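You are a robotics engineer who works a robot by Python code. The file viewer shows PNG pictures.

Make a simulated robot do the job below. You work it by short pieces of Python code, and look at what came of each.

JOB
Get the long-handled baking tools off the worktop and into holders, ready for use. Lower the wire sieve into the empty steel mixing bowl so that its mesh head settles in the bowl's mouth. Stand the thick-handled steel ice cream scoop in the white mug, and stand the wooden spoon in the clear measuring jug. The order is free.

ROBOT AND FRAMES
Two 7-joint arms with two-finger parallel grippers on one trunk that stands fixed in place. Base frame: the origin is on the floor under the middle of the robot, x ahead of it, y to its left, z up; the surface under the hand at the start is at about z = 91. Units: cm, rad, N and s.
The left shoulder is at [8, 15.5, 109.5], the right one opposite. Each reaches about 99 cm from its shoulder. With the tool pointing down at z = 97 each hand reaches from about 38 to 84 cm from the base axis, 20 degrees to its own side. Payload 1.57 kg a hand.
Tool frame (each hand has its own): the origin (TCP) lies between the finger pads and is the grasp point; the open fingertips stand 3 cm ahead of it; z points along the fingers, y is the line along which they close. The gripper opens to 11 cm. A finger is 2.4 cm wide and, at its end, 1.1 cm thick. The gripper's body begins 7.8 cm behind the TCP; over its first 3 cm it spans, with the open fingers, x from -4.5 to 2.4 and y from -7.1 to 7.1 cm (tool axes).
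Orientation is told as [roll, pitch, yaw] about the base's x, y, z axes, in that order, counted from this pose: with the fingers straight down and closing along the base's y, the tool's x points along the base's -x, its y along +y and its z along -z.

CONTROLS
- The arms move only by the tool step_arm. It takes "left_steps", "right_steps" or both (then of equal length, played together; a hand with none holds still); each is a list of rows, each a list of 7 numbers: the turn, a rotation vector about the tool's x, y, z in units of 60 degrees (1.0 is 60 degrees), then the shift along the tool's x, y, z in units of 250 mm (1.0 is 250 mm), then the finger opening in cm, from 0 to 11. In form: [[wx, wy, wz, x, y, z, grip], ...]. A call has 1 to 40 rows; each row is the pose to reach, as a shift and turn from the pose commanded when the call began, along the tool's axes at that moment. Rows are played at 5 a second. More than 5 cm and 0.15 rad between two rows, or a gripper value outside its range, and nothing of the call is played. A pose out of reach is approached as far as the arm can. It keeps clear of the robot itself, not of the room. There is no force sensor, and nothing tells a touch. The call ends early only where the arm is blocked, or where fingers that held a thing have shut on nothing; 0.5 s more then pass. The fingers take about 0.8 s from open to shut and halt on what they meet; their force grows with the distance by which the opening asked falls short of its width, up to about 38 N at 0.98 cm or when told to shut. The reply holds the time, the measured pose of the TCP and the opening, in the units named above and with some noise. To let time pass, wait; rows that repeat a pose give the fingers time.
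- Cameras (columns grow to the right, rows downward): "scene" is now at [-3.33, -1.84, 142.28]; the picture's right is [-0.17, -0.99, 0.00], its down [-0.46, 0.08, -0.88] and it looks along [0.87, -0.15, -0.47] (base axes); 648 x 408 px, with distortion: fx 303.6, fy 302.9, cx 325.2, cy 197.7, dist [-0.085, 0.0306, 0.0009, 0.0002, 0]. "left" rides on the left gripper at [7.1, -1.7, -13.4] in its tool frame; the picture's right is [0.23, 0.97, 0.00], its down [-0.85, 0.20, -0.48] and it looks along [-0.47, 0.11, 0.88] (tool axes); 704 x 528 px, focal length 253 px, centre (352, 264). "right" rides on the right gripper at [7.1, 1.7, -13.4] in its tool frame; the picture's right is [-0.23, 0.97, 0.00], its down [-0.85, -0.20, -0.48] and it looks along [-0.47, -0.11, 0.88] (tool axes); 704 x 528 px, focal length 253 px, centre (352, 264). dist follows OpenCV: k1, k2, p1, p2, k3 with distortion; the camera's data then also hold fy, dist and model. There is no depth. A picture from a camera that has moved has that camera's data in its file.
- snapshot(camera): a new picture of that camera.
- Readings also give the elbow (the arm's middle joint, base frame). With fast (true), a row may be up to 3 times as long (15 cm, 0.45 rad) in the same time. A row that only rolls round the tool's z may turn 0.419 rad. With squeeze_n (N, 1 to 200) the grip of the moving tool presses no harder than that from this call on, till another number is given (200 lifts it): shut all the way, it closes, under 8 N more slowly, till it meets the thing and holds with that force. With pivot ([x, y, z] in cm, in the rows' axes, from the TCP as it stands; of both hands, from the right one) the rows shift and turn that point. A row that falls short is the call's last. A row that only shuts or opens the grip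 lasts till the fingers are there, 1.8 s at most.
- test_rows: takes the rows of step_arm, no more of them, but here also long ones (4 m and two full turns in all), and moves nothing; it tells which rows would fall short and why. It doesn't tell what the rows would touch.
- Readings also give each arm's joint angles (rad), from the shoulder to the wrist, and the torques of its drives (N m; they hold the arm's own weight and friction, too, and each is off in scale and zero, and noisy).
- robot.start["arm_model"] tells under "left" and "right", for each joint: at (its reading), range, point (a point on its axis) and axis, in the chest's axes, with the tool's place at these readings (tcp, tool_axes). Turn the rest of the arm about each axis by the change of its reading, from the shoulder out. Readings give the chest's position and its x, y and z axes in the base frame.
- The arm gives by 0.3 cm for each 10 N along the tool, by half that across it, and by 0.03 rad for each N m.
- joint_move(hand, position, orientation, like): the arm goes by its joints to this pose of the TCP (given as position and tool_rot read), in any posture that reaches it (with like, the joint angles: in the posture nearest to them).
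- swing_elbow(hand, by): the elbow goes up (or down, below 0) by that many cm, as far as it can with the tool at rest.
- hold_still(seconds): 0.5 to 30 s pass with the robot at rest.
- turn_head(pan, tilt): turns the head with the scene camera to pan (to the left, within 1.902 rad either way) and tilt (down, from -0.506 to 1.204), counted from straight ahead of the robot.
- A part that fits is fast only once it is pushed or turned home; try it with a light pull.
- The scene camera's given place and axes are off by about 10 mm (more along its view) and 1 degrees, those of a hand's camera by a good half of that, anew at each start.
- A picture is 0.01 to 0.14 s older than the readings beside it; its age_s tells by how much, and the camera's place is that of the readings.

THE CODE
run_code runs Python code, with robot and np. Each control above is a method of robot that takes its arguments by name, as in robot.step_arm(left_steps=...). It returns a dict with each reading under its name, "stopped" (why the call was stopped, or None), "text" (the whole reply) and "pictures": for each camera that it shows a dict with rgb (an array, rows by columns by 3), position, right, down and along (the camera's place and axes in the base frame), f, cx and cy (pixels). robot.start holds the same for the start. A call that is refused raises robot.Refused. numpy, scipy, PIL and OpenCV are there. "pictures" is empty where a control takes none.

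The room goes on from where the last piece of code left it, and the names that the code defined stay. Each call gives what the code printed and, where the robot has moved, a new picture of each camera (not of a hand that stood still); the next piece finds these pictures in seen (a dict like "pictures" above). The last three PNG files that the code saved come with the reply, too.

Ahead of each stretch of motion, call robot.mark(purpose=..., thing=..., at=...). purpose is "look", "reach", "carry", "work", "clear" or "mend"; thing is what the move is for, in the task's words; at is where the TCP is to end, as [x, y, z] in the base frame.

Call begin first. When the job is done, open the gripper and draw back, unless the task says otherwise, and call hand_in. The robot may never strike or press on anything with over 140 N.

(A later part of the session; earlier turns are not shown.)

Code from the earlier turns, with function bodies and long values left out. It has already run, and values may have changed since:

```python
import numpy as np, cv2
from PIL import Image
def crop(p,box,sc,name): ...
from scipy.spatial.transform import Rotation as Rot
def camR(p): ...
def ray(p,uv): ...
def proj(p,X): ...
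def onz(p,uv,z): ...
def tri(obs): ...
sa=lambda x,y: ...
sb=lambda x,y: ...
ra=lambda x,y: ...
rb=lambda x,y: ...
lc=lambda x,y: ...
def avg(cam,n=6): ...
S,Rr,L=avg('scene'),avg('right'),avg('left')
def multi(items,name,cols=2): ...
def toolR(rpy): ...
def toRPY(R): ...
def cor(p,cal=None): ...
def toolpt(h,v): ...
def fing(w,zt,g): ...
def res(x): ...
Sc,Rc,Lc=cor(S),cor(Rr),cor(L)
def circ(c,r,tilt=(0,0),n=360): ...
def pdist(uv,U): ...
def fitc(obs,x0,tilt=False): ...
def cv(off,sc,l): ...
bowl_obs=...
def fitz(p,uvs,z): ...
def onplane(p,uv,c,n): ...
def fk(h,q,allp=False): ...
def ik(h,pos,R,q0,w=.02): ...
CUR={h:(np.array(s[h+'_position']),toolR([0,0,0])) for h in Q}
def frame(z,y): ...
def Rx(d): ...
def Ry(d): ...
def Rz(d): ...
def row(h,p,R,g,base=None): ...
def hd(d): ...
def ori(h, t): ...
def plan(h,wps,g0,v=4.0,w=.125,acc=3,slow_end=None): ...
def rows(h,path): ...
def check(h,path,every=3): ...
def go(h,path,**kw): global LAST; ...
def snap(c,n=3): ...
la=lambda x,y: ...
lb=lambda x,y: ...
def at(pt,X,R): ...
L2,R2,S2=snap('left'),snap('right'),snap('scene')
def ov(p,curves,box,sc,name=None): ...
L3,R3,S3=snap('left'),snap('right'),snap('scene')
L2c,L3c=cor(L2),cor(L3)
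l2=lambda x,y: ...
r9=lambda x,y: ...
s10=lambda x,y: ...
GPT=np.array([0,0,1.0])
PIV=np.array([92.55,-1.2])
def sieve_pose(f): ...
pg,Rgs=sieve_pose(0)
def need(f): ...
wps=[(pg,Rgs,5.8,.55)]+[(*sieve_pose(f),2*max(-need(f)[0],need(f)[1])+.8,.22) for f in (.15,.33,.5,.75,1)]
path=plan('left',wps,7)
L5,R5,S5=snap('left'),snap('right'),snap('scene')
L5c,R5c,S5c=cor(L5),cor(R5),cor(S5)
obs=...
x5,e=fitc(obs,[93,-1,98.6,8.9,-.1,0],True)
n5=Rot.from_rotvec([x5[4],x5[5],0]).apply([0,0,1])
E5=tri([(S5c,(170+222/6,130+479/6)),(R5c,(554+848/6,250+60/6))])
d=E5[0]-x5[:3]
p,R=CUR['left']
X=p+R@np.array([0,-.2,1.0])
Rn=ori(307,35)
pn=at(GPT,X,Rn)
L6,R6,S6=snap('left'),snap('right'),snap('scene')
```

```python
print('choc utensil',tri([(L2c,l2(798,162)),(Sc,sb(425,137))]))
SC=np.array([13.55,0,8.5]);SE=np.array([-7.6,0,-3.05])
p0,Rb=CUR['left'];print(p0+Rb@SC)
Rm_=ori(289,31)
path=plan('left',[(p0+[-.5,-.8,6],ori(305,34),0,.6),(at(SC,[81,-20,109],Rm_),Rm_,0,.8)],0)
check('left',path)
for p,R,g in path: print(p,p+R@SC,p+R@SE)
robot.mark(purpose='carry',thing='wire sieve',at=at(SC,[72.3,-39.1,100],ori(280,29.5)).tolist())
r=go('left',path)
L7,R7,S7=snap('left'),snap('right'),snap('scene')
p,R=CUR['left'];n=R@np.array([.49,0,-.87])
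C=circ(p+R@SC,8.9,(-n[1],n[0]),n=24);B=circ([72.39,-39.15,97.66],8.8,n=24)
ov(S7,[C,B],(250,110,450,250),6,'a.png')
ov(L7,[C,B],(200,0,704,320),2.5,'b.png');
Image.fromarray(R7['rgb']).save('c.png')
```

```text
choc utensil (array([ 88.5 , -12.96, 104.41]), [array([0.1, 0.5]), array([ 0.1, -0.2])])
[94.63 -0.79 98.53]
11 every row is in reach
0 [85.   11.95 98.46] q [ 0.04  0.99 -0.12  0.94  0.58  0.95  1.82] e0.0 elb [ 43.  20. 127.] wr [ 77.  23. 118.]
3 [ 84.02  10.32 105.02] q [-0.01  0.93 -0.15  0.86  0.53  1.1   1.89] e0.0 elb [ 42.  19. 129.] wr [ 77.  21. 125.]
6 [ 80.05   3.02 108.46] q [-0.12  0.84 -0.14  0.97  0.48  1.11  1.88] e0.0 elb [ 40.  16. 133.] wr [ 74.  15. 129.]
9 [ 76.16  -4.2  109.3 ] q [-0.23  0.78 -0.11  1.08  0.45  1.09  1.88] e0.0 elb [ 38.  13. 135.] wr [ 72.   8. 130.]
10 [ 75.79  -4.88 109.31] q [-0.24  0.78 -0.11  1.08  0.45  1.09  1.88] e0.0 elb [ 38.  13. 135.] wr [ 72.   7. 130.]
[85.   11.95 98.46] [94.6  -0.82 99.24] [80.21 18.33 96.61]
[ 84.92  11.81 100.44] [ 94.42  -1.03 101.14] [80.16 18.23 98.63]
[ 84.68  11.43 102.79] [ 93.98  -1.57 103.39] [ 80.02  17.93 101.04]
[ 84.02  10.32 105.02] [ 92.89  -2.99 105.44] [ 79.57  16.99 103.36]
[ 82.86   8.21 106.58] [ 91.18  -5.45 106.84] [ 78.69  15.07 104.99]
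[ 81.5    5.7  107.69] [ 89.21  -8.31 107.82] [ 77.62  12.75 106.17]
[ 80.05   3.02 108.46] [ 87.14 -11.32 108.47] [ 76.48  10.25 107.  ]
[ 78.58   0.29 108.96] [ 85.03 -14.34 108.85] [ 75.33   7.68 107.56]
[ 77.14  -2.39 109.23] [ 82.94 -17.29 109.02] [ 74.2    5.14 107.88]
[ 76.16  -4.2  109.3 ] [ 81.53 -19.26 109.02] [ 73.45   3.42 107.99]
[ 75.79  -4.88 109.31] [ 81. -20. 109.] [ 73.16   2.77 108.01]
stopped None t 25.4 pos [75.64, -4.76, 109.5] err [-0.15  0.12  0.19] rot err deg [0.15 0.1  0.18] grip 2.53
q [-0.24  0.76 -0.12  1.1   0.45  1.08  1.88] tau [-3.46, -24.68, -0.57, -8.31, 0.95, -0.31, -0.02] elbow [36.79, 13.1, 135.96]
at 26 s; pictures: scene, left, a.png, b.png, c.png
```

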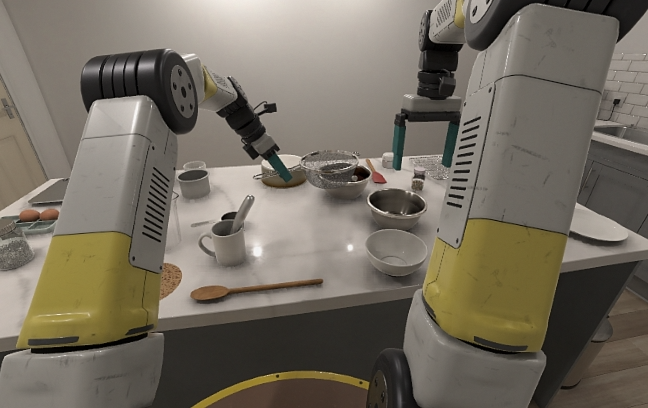

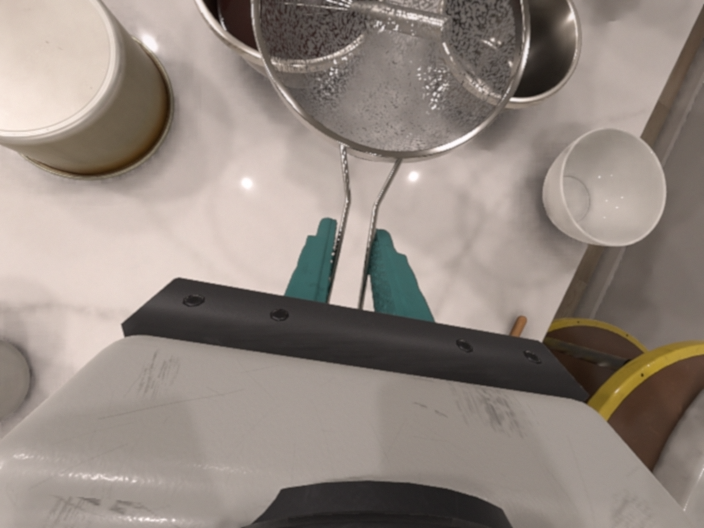

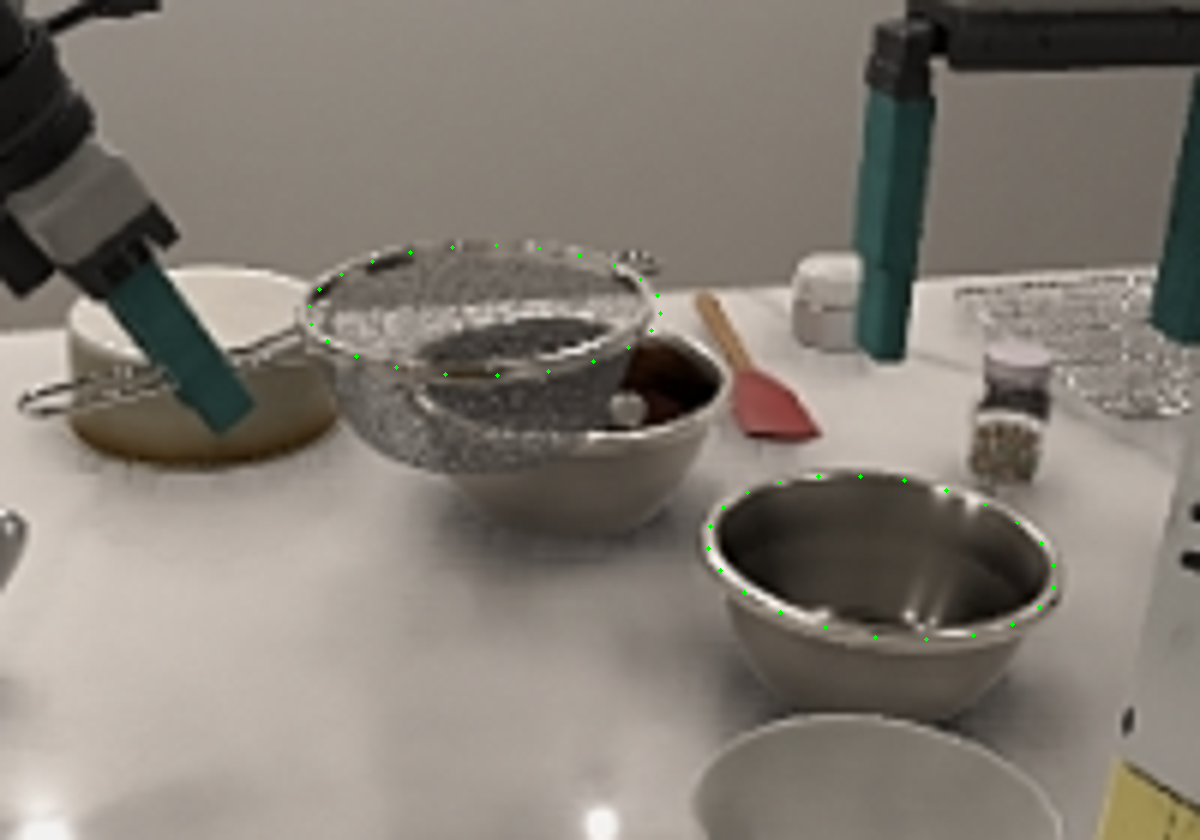

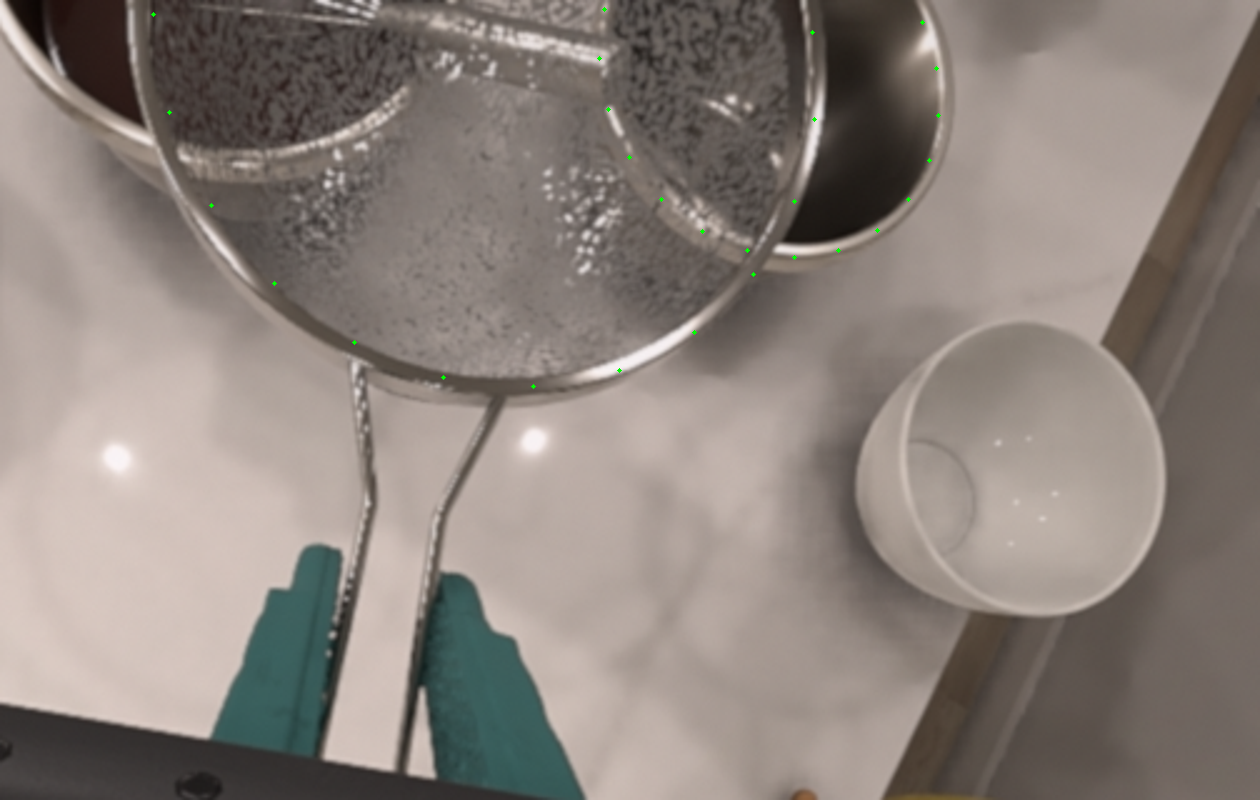

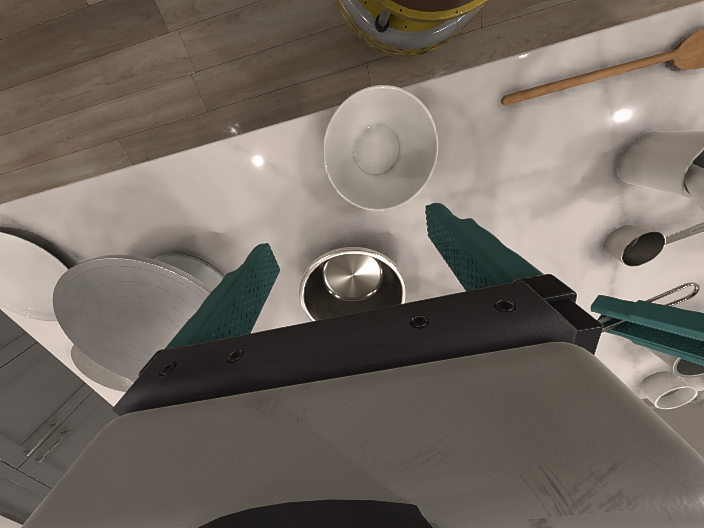

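```python
multi([(S,(290,145,390,210),7),(S7,(290,145,390,210),7)],'a.png',1)
crop(L7,(180,0,480,120),5,'b.png')
multi([(L2,(180,85,320,185),7),(L3,(160,0,320,100),7)],'c.png',1)
L7c,S7c=cor(L7),cor(S7)
print(tri([(S7c,(250+628/6,110+408/6)),(L7c,(200+612/2.5,72/2.5))]))
```

```text
(array([ 78.64, -27.19, 103.8 ]), [array([ 0.1, -0.1]), array([-0.2,  0.4])])
at 26 s; pictures: a.png, b.png, c.png
```

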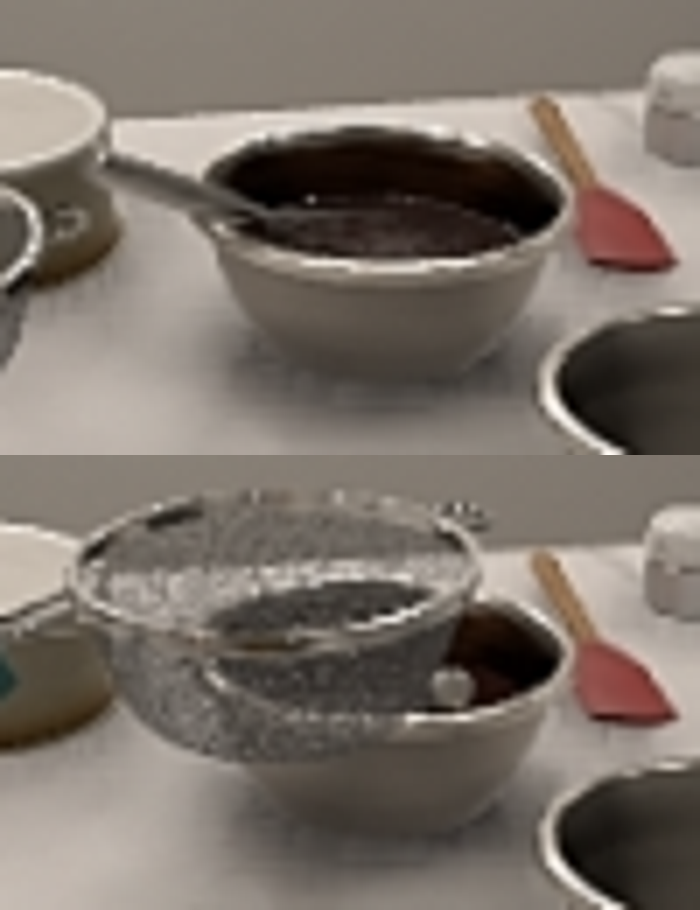

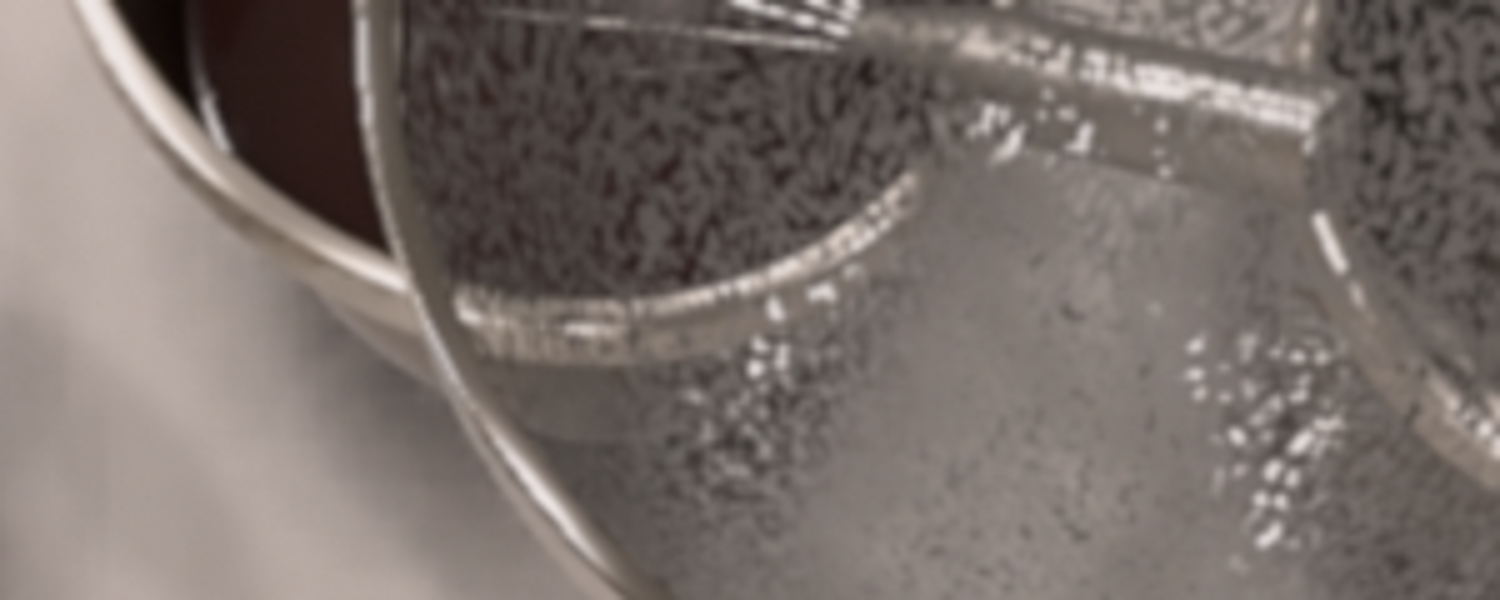

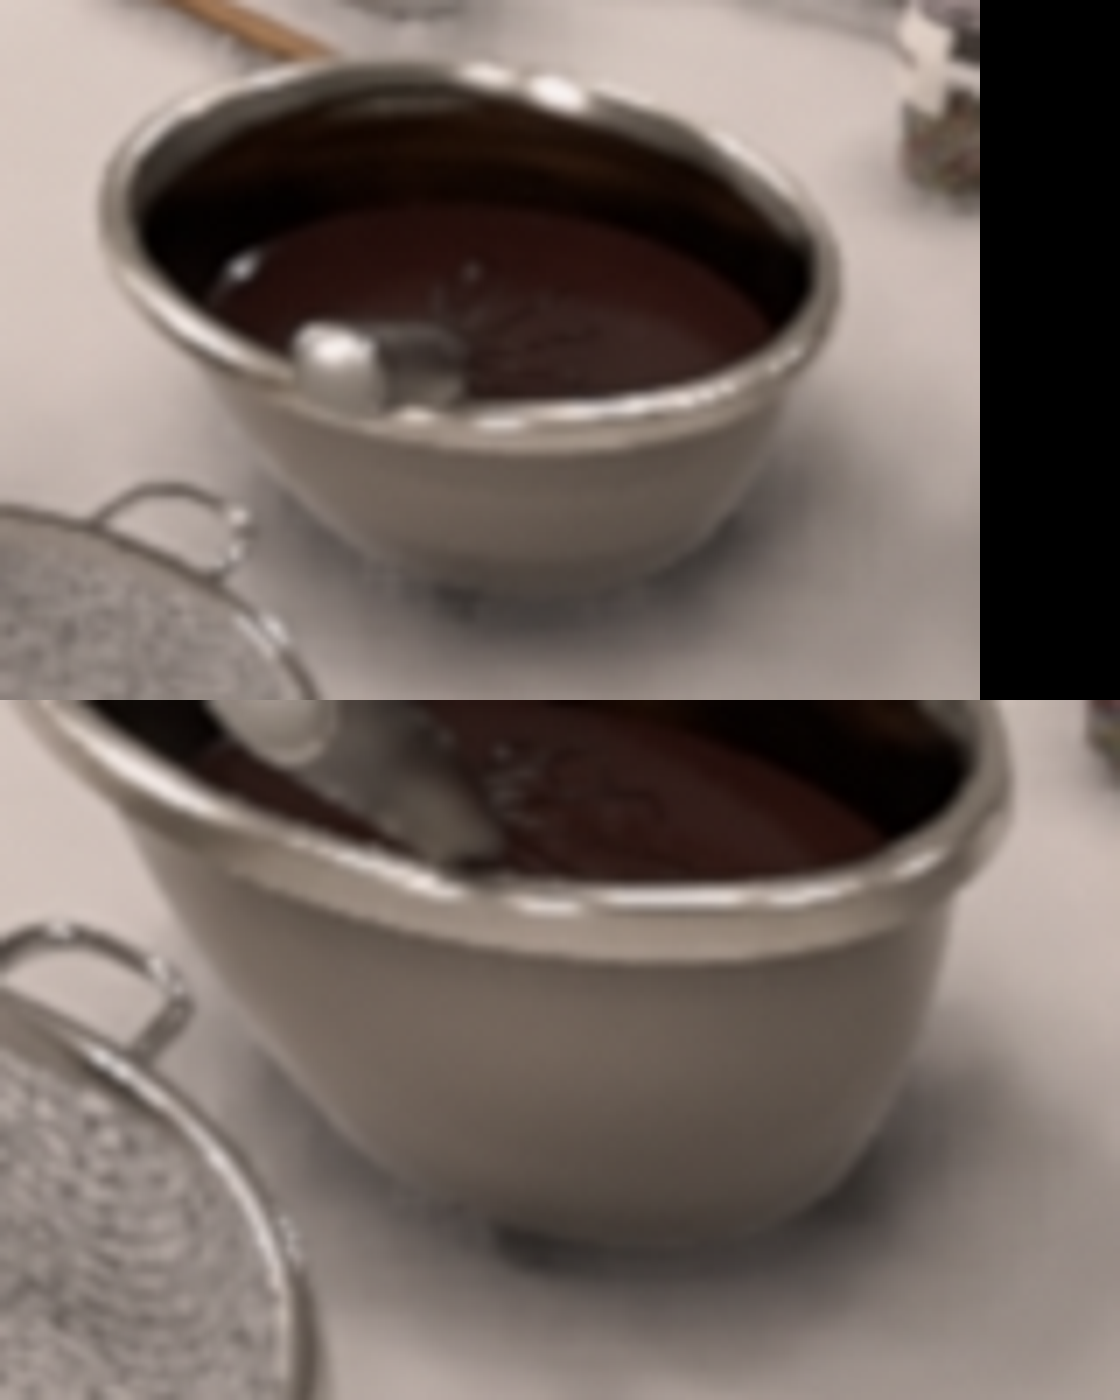

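```python
choc=fitc([(Sc,cv((290,145),7,[(195,185),(250,140),(370,130),(490,148),(570,205),(520,255),(410,267),(270,245)])),(L2c,cv((180,85),7,[(118,210),(200,110),(380,68),(560,90),(740,170),(828,280),(760,380),(500,422),(200,340)])),(L7c,cv((180,0),5,[(90,0),(200,165),(380,275),(600,325),(800,280),(910,195)]))],[96,-28,98.5,10]);print('choc',choc)
W0e=tri([(Sc,(290+103/7,145+166/7)),(L2c,(180+338/7,85+368/7)),(L3c,(160+270/7,8/7))]);print(W0e)
W0n=tri([(Sc,(290+268/7,145+228/7)),(L2c,(180+440/7,85+368/7)),(L3c,(160+465/7,135/7))]);print(W0n)
W1e=np.array([78.64,-27.19,103.8]);W1n=onz(L7c,(180+855/5,15/5),W0n[0][2]);print(W1n,np.linalg.norm(W1e-W1n),np.linalg.norm(W0e[0]-W0n[0]))
b2=bowl_obs+[(L7c,cv((200,0),2.5,[(925,15),(945,90),(915,200),(850,248),(790,255),(700,218),(612,115),(606,10)])),(L3c,cv((0,0),3.3,[(1141,80),(1180,38),(1250,36),(1400,85),(1463,175),(1410,222),(1300,205),(1185,148)]))]
print(fitc(b2,[72,-39,98,8.8]))
p,R=CUR['left']
o7=[(S7c,cv((250,110),6,[(306,315),(340,272),(450,245),(580,254),(654,305),(600,358),(490,373),(370,358)])),(L7c,cv((200,0),2.5,[(137,20),(165,175),(240,285),(350,355),(480,385),(620,370),(730,295),(800,180),(818,50)]))]
x7,e=fitc(o7,[81,-20,109,8.9,0,0],True);n7=Rot.from_rotvec([x7[4],x7[5],0]).apply([0,0,1]);print(x7,e,R.T@(x7[:3]-p),R.T@n7)
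def segd(X,a,b):
    t=np.clip((X-a)@(b-a)/((b-a)@(b-a)),0,1);return np.linalg.norm(X-a-t*(b-a))
BW=np.array([72.25,-39.05]);Rf=ori(289,29.5)
path=plan('left',[(at(SC,[77.5,-20.5,113.5],R),R,0,.7),(at(SC,[73,-29,115],Rf),Rf,0,.8),(at(SC,[72.25,-38.3,110],Rf),Rf,0,.7),(at(SC,[*BW,101.6],Rf),Rf,0,.45)],0)
for p,R,g in path: print(p,p+R@SC,round(segd(p+R@SC,W1e,W1n)-10.1,1))
print(robot.test_rows(left_steps=rows('left',path))['text'])
```

```text
choc (array([ 95.59, -28.25,  98.69,   9.77]), np.float64(0.7102596247892942))
(array([ 88.64, -12.92, 103.96]), [array([ 0.2, -0.4]), array([-0.6,  1.8]), array([ 0.8, -1.4])])
(array([ 92.87, -21.76,  98.43]), [array([ 0.2, -0.8]), array([-0.2,  1. ]), array([0.8, 1.2])])
[ 89.02 -29.59  98.43] 11.93005127862708 11.251980017144456
(array([ 72.29, -39.11,  97.85,   8.8 ]), np.float64(0.8024617765222101))
[ 81.38 -19.84 108.89   9.1   -0.03   0.04] 0.9661818458496279 [13.47 -0.41  8.58] [ 0.5  -0.05 -0.87]
[ 75.39  -4.89 109.93] [ 80.6  -20.01 109.63] -0.6
[ 74.32  -4.97 111.55] [ 79.53 -20.09 111.25] 0.2
[ 72.58  -5.3  113.6 ] [ 77.79 -20.42 113.29] 1.6
[ 70.63  -6.98 114.7 ] [ 75.83 -22.1  114.3 ] 1.9
[ 69.21  -9.57 115.3 ] [ 74.41 -24.68 114.74] 1.9
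[ 68.16 -12.33 115.65] [ 73.36 -27.44 114.96] 2.2
[ 67.64 -15.15 115.6 ] [ 72.85 -30.26 114.88] 2.8
[ 67.39 -17.8  114.81] [ 72.59 -32.91 114.08] 3.1
[ 67.21 -20.2  113.62] [ 72.42 -35.31 112.89] 3.6
[ 67.09 -22.24 112.13] [ 72.29 -37.34 111.4 ] 4.1
[ 67.05 -23.3  110.16] [ 72.25 -38.41 109.43] 4.0
[ 67.05 -23.61 108.16] [ 72.25 -38.72 107.44] 3.6
[ 67.05 -23.79 106.4 ] [ 72.25 -38.89 105.67] 3.4
[ 67.05 -23.89 104.69] [ 72.25 -39.   103.96] 3.3
[ 67.05 -23.94 103.04] [ 72.25 -39.05 102.31] 3.4
[ 67.05 -23.94 102.33] [ 72.25 -39.05 101.6 ] 3.6
every row is in reach
at 26 s; pictures: scene
```

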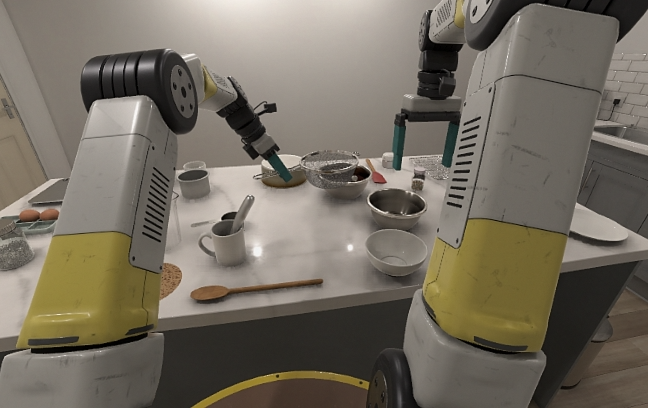

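```python
print('stand',fitc([(Rc,[(53,300),(70,268),(115,256),(170,266),(203,286),(85,352),(125,378)]),(L2c,[(374,70),(395,61),(440,74),(462,97),(445,109),(400,96)])],[65,-70,101,13]))
print('jar',tri([(Sc,sb(998,146)),(L2c,(318,78))]))
```

```text
stand (array([ 68.13, -71.48, 102.35,  14.04]), np.float64(1.08500391001222))
jar (array([ 93.41, -57.06,  99.13]), [array([ 0.1, -0.5]), array([0. , 0.9])])
at 26 s; pictures: none, as the robot has not moved
```

```python
SC=np.array([13.5,-.25,8.55]);R=CUR['left'][1]
path=plan('left',[(at(SC,[78,-19.8,113.8],R),R,0,.7),(at(SC,[73,-29,115.3],Rf),Rf,0,.8),(at(SC,[72.25,-38.3,110],Rf),Rf,0,.7),(at(SC,[*BW,101.3],Rf),Rf,0,.45)],0)
robot.mark(purpose='carry',thing='wire sieve',at=at(SC,[*BW,100],Rf).tolist())
r=go('left',path)
def look_sieve():
    global L8,R8,S8
    L8,R8,S8=snap('left'),snap('right'),snap('scene')
    B=circ([72.39,-39.15,97.66],8.8,n=24)
    ov(S8,[B],(300,140,440,245),8,'a.png')
    ov(R8,[B],(270,220,470,340),6,'b.png')
    ov(L8,[B],(100,0,600,260),2.5,'c.png')
look_sieve()
```

```text
stopped None t 29.2 pos [66.52, -24.01, 101.92] err [-0.3   0.03 -0.17] rot err deg [-0.22  0.08  0.12] grip 2.53
q [-0.56  0.8  -0.09  1.35  0.42  0.73  2.11] tau [-3.27, -24.48, -1.02, -8.54, 0.49, -0.53, 0.11] elbow [34.04, 3.7, 136.39]
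at 29 s; pictures: scene, left, a.png, b.png, c.png
```

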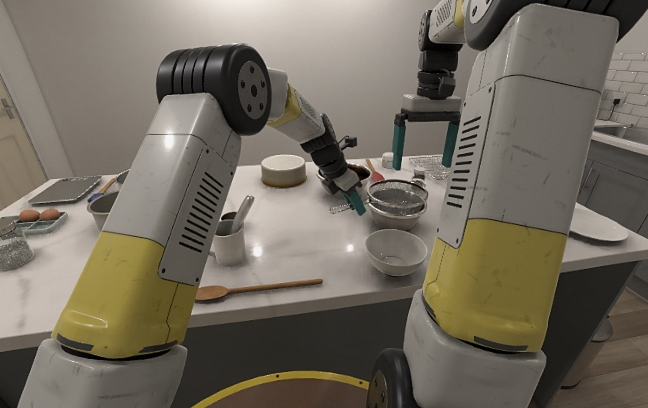

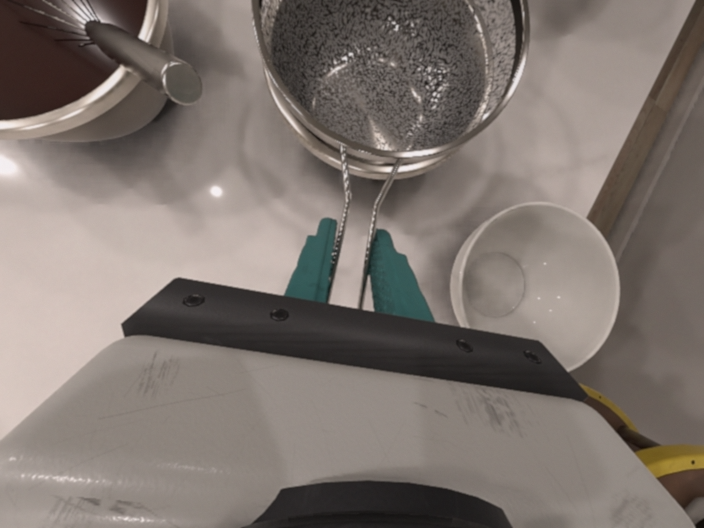

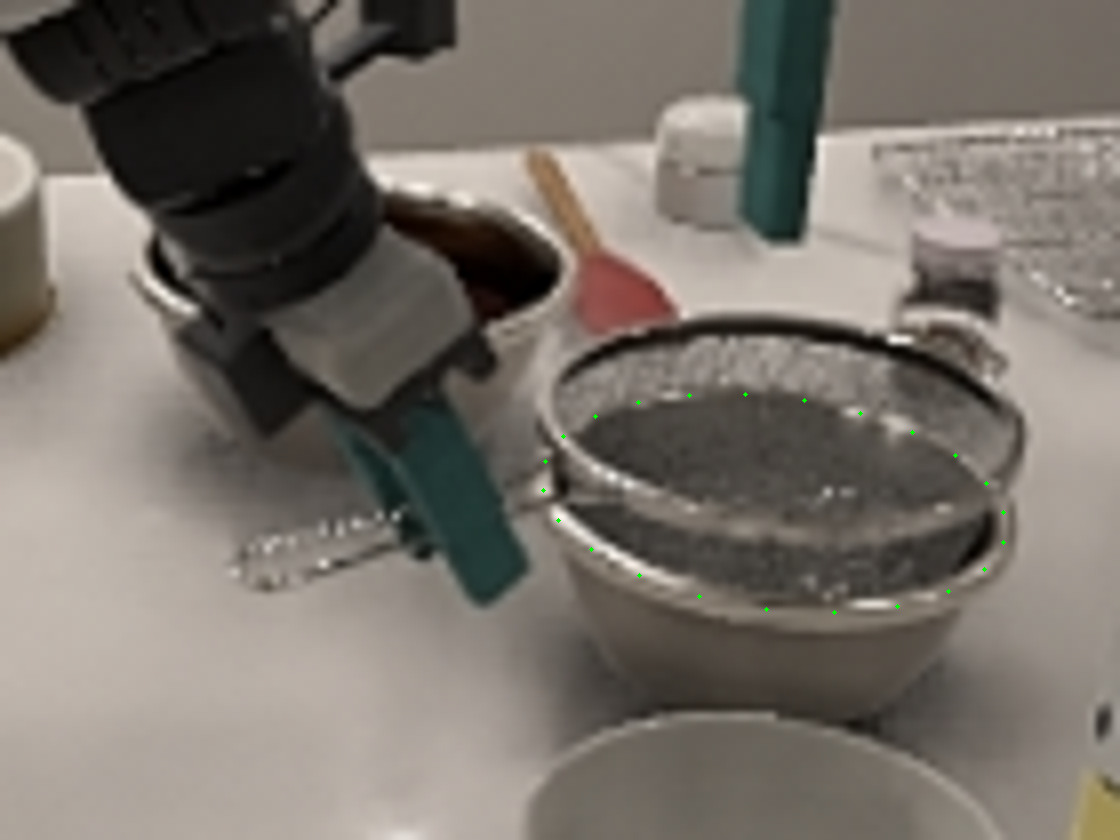

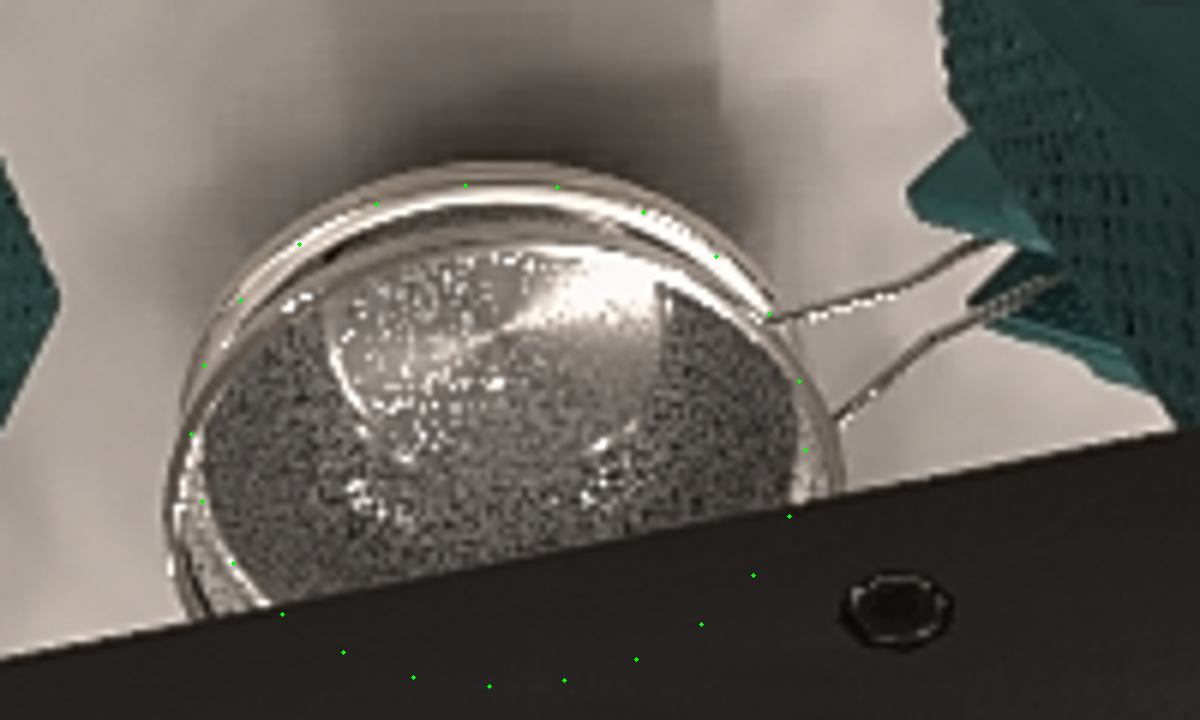

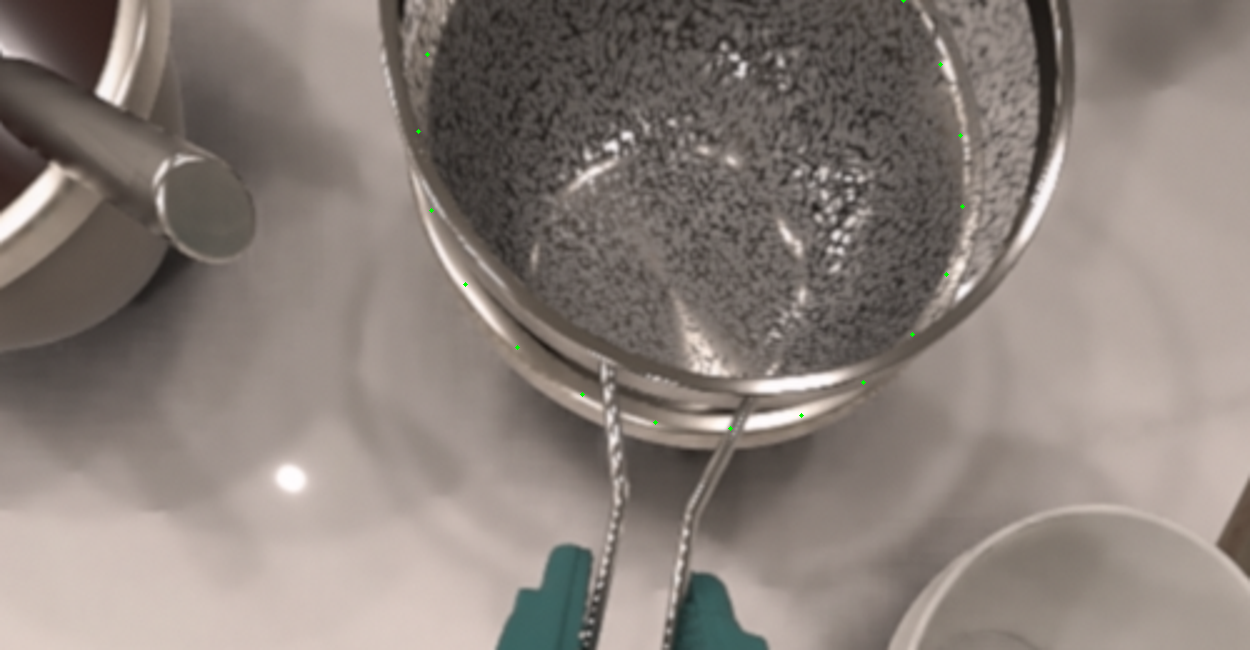

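```python
L8c,R8c,S8c=cor(L8),cor(R8),cor(S8);L8w=L8
o8=[(S8c,cv((300,140),8,[(543,410),(600,350),(700,320),(800,317),(950,368),(1020,440),(980,500),(850,528),(700,510),(590,470)])),(R8c,cv((270,220),6,[(172,520),(210,400),(300,303),(400,260),(520,245),(650,268),(770,335),(838,470),(205,600)])),(L8c,cv((100,0),2.5,[(387,20),(415,150),(500,283),(600,352),(740,387),(870,370),(980,295),(1050,185),(1067,50)]))]
x8,e=fitc(o8,[72,-39,101,9,0,0],True);print(x8,x8[4:]*57.3,e)
print(fitc(bowl_obs[:2]+[(L8c,cv((100,0),2.5,[(425,215),(470,295),(530,357),(660,418),(760,420),(830,402),(958,270),(966,150),(925,25)]))],[72,-39,98,8.8]))
print(tri([(S7c,(250+628/6,110+408/6)),(L7c,(200+612/2.5,72/2.5)),(L8c,(100+205/2.5,208/2.5))]))
```

```text
[ 72.11 -38.83 101.48   8.84  -0.01   0.04] [-0.7   2.01] 0.7951918505583137
(array([ 72.43, -39.16,  97.84,   8.85]), np.float64(0.9335892477041159))
(array([ 78.67, -27.14, 103.84]), [array([-0.1, -0.2]), array([-0.6,  0.3]), array([2.4, 0.4])])
at 29 s; pictures: none, as the robot has not moved
```

```python
Rf2=Ry(-1.2)@Rf
r=go('left',plan('left',[(at(SC,[BW[0]+.2,BW[1]-.25,99.5],Rf2),Rf2,0,.2)],0))
look_sieve()
```

```text
stopped None t 30.2 pos [66.8, -24.15, 100.48] err [-0.2   0.14  0.3 ] rot err deg [-0.96 -0.27 -0.03] grip 2.53
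q [-0.53  0.81 -0.05  1.38  0.41  0.65  2.09] tau [-2.73, -19.15, -1.64, -5.53, -0.17, -0.36, 0.09] elbow [34.66, 4.42, 136.19]
at 30 s; pictures: scene, left, a.png, b.png, c.png
```

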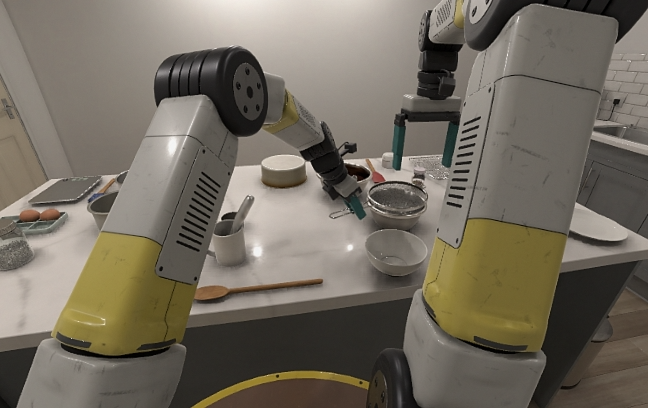

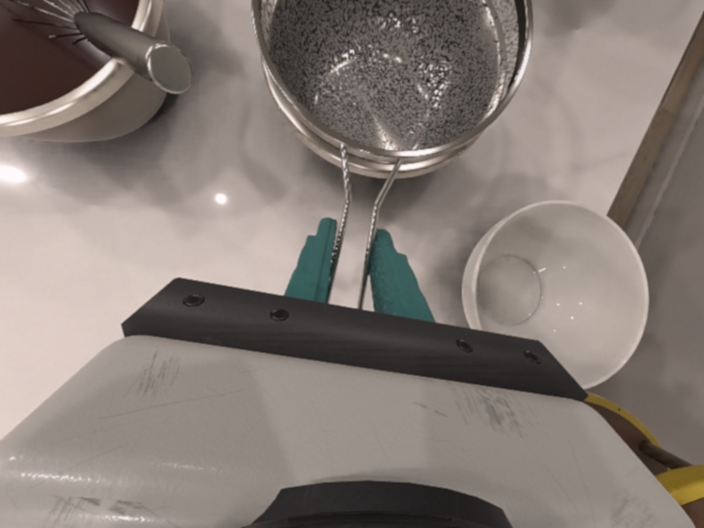

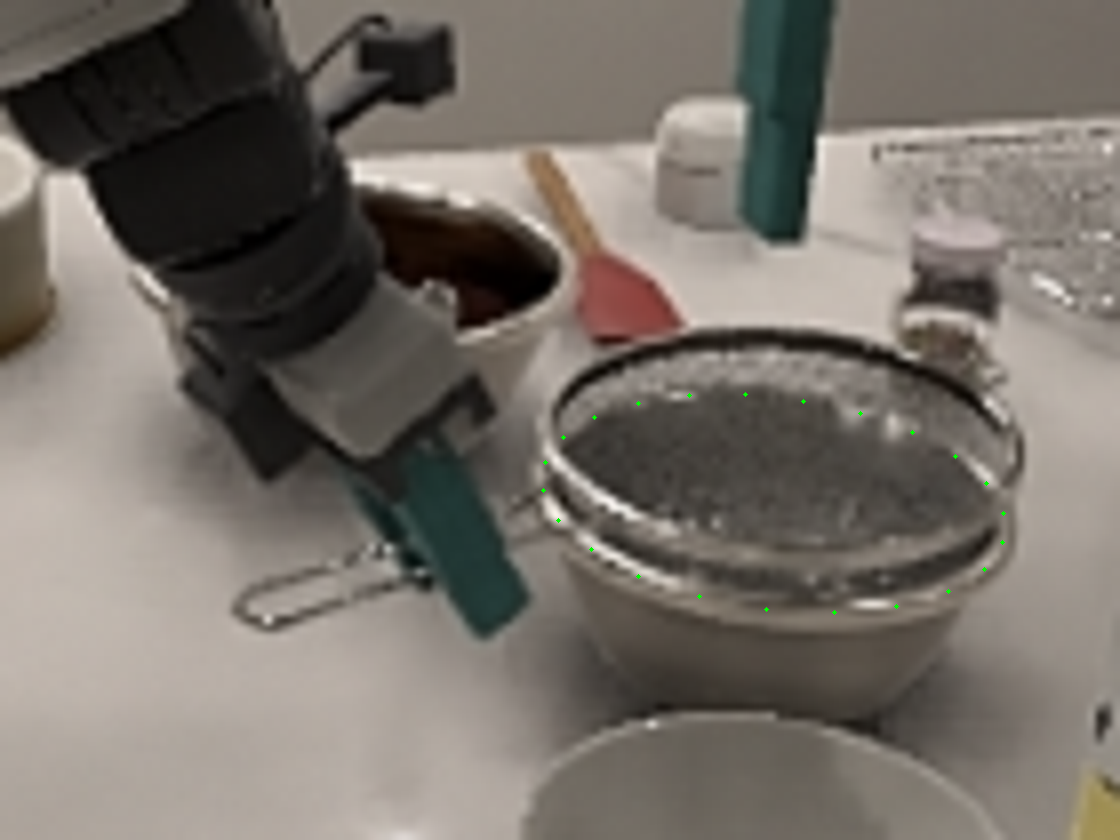

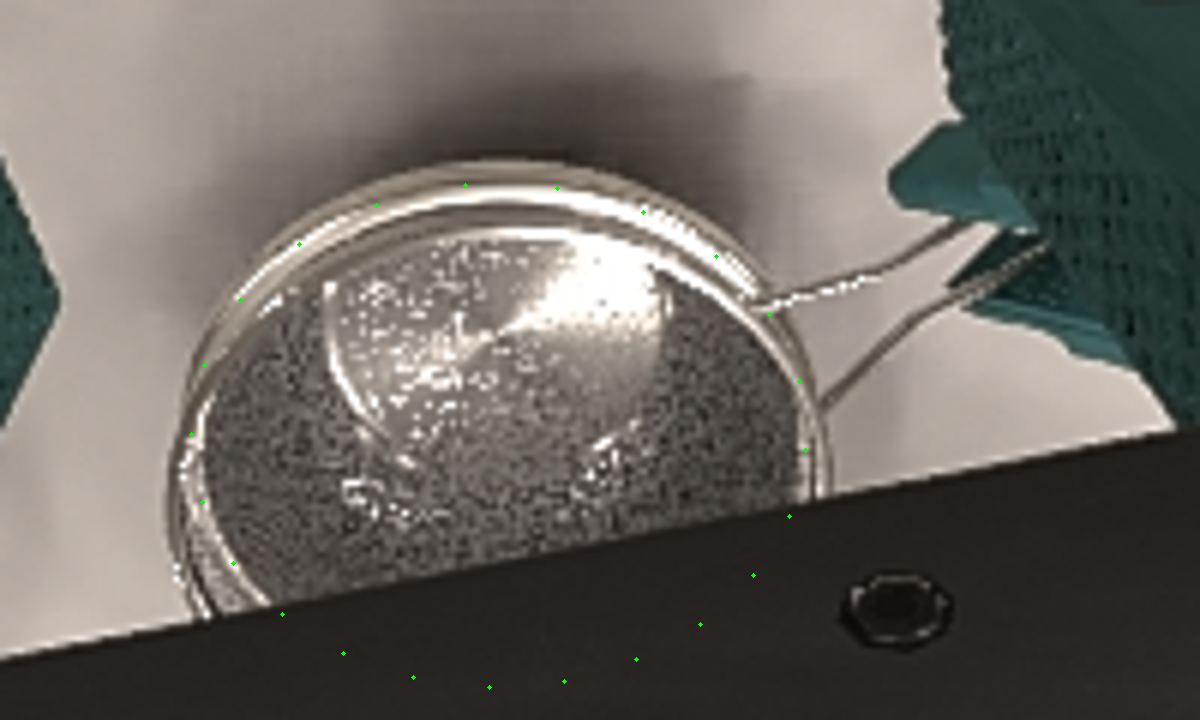

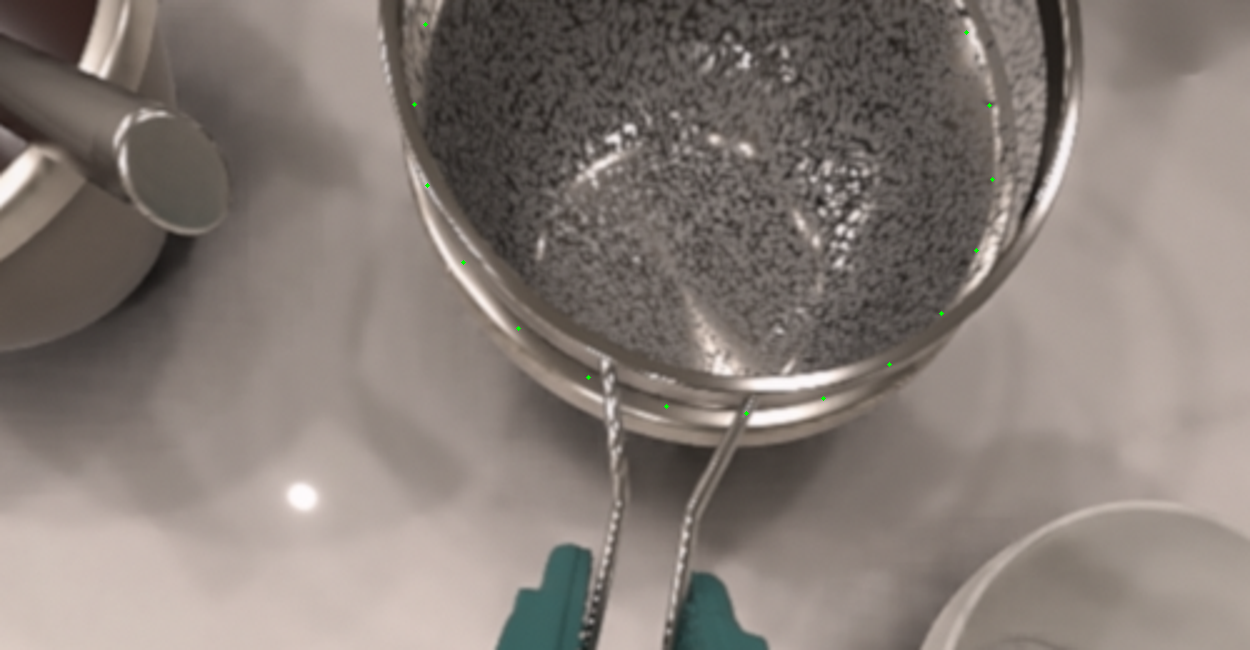

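```python
L8b=L8
p0,Rb=CUR['left'];back=p0-Rb[:,2]*5.5+[0,0,.7]
robot.mark(purpose='clear',thing='wire sieve',at=back.tolist())
r=go('left',[(p0,Rb,5.5)]+plan('left',[(back,Rb,5.5,.7)],5.5))
Rg=ori(270,-5);SG=np.array([49.17,-4.5,90.87]);tcp=at([0,0,3],SG,Rg)
path=plan('left',[([56,-11.5,106],ori(277,8),5),(tcp+[0,0,5],Rg,4.5)],5.5)
t=robot.test_rows(left_steps=rows('left',path))['text'];print(t);assert t.startswith('every')
robot.mark(purpose='reach',thing='wooden spoon',at=tcp.tolist())
r=go('left',path)
look_sieve();L9=L8
ov(L9,[[[49.16,y,91.27+(y+12)*.014] for y in np.arange(-11.9,10,1.5)]],(250,60,480,330),4,'c.png');
```

```text
stopped None t 32.1 pos [65.88, -21.63, 105.57] err [-0.14  0.1  -0.08] rot err deg [-0.05  0.08 -0.12] grip 5.44
q [-0.54  0.7  -0.09  1.4   0.38  0.75  2.12] tau [-3.01, -21.38, -1.01, -7.7, 0.31, -0.33, 0.07] elbow [32.18, 5.83, 138.77]
every row is in reach
stopped None t 34.6 pos [48.81, -4.63, 99.1] err [-0.36  0.13  0.24] rot err deg [-0.02 -0.11 -0.06] grip 4.55
q [-0.76  0.48 -0.29  1.94 -0.11  0.85  2.15] tau [-1.96, -15.97, -1.96, -6.24, -0.01, 0.08, 0.1] elbow [24.2, 7.02, 144.17]
at 35 s; pictures: scene, left, a.png, b.png, c.png
```

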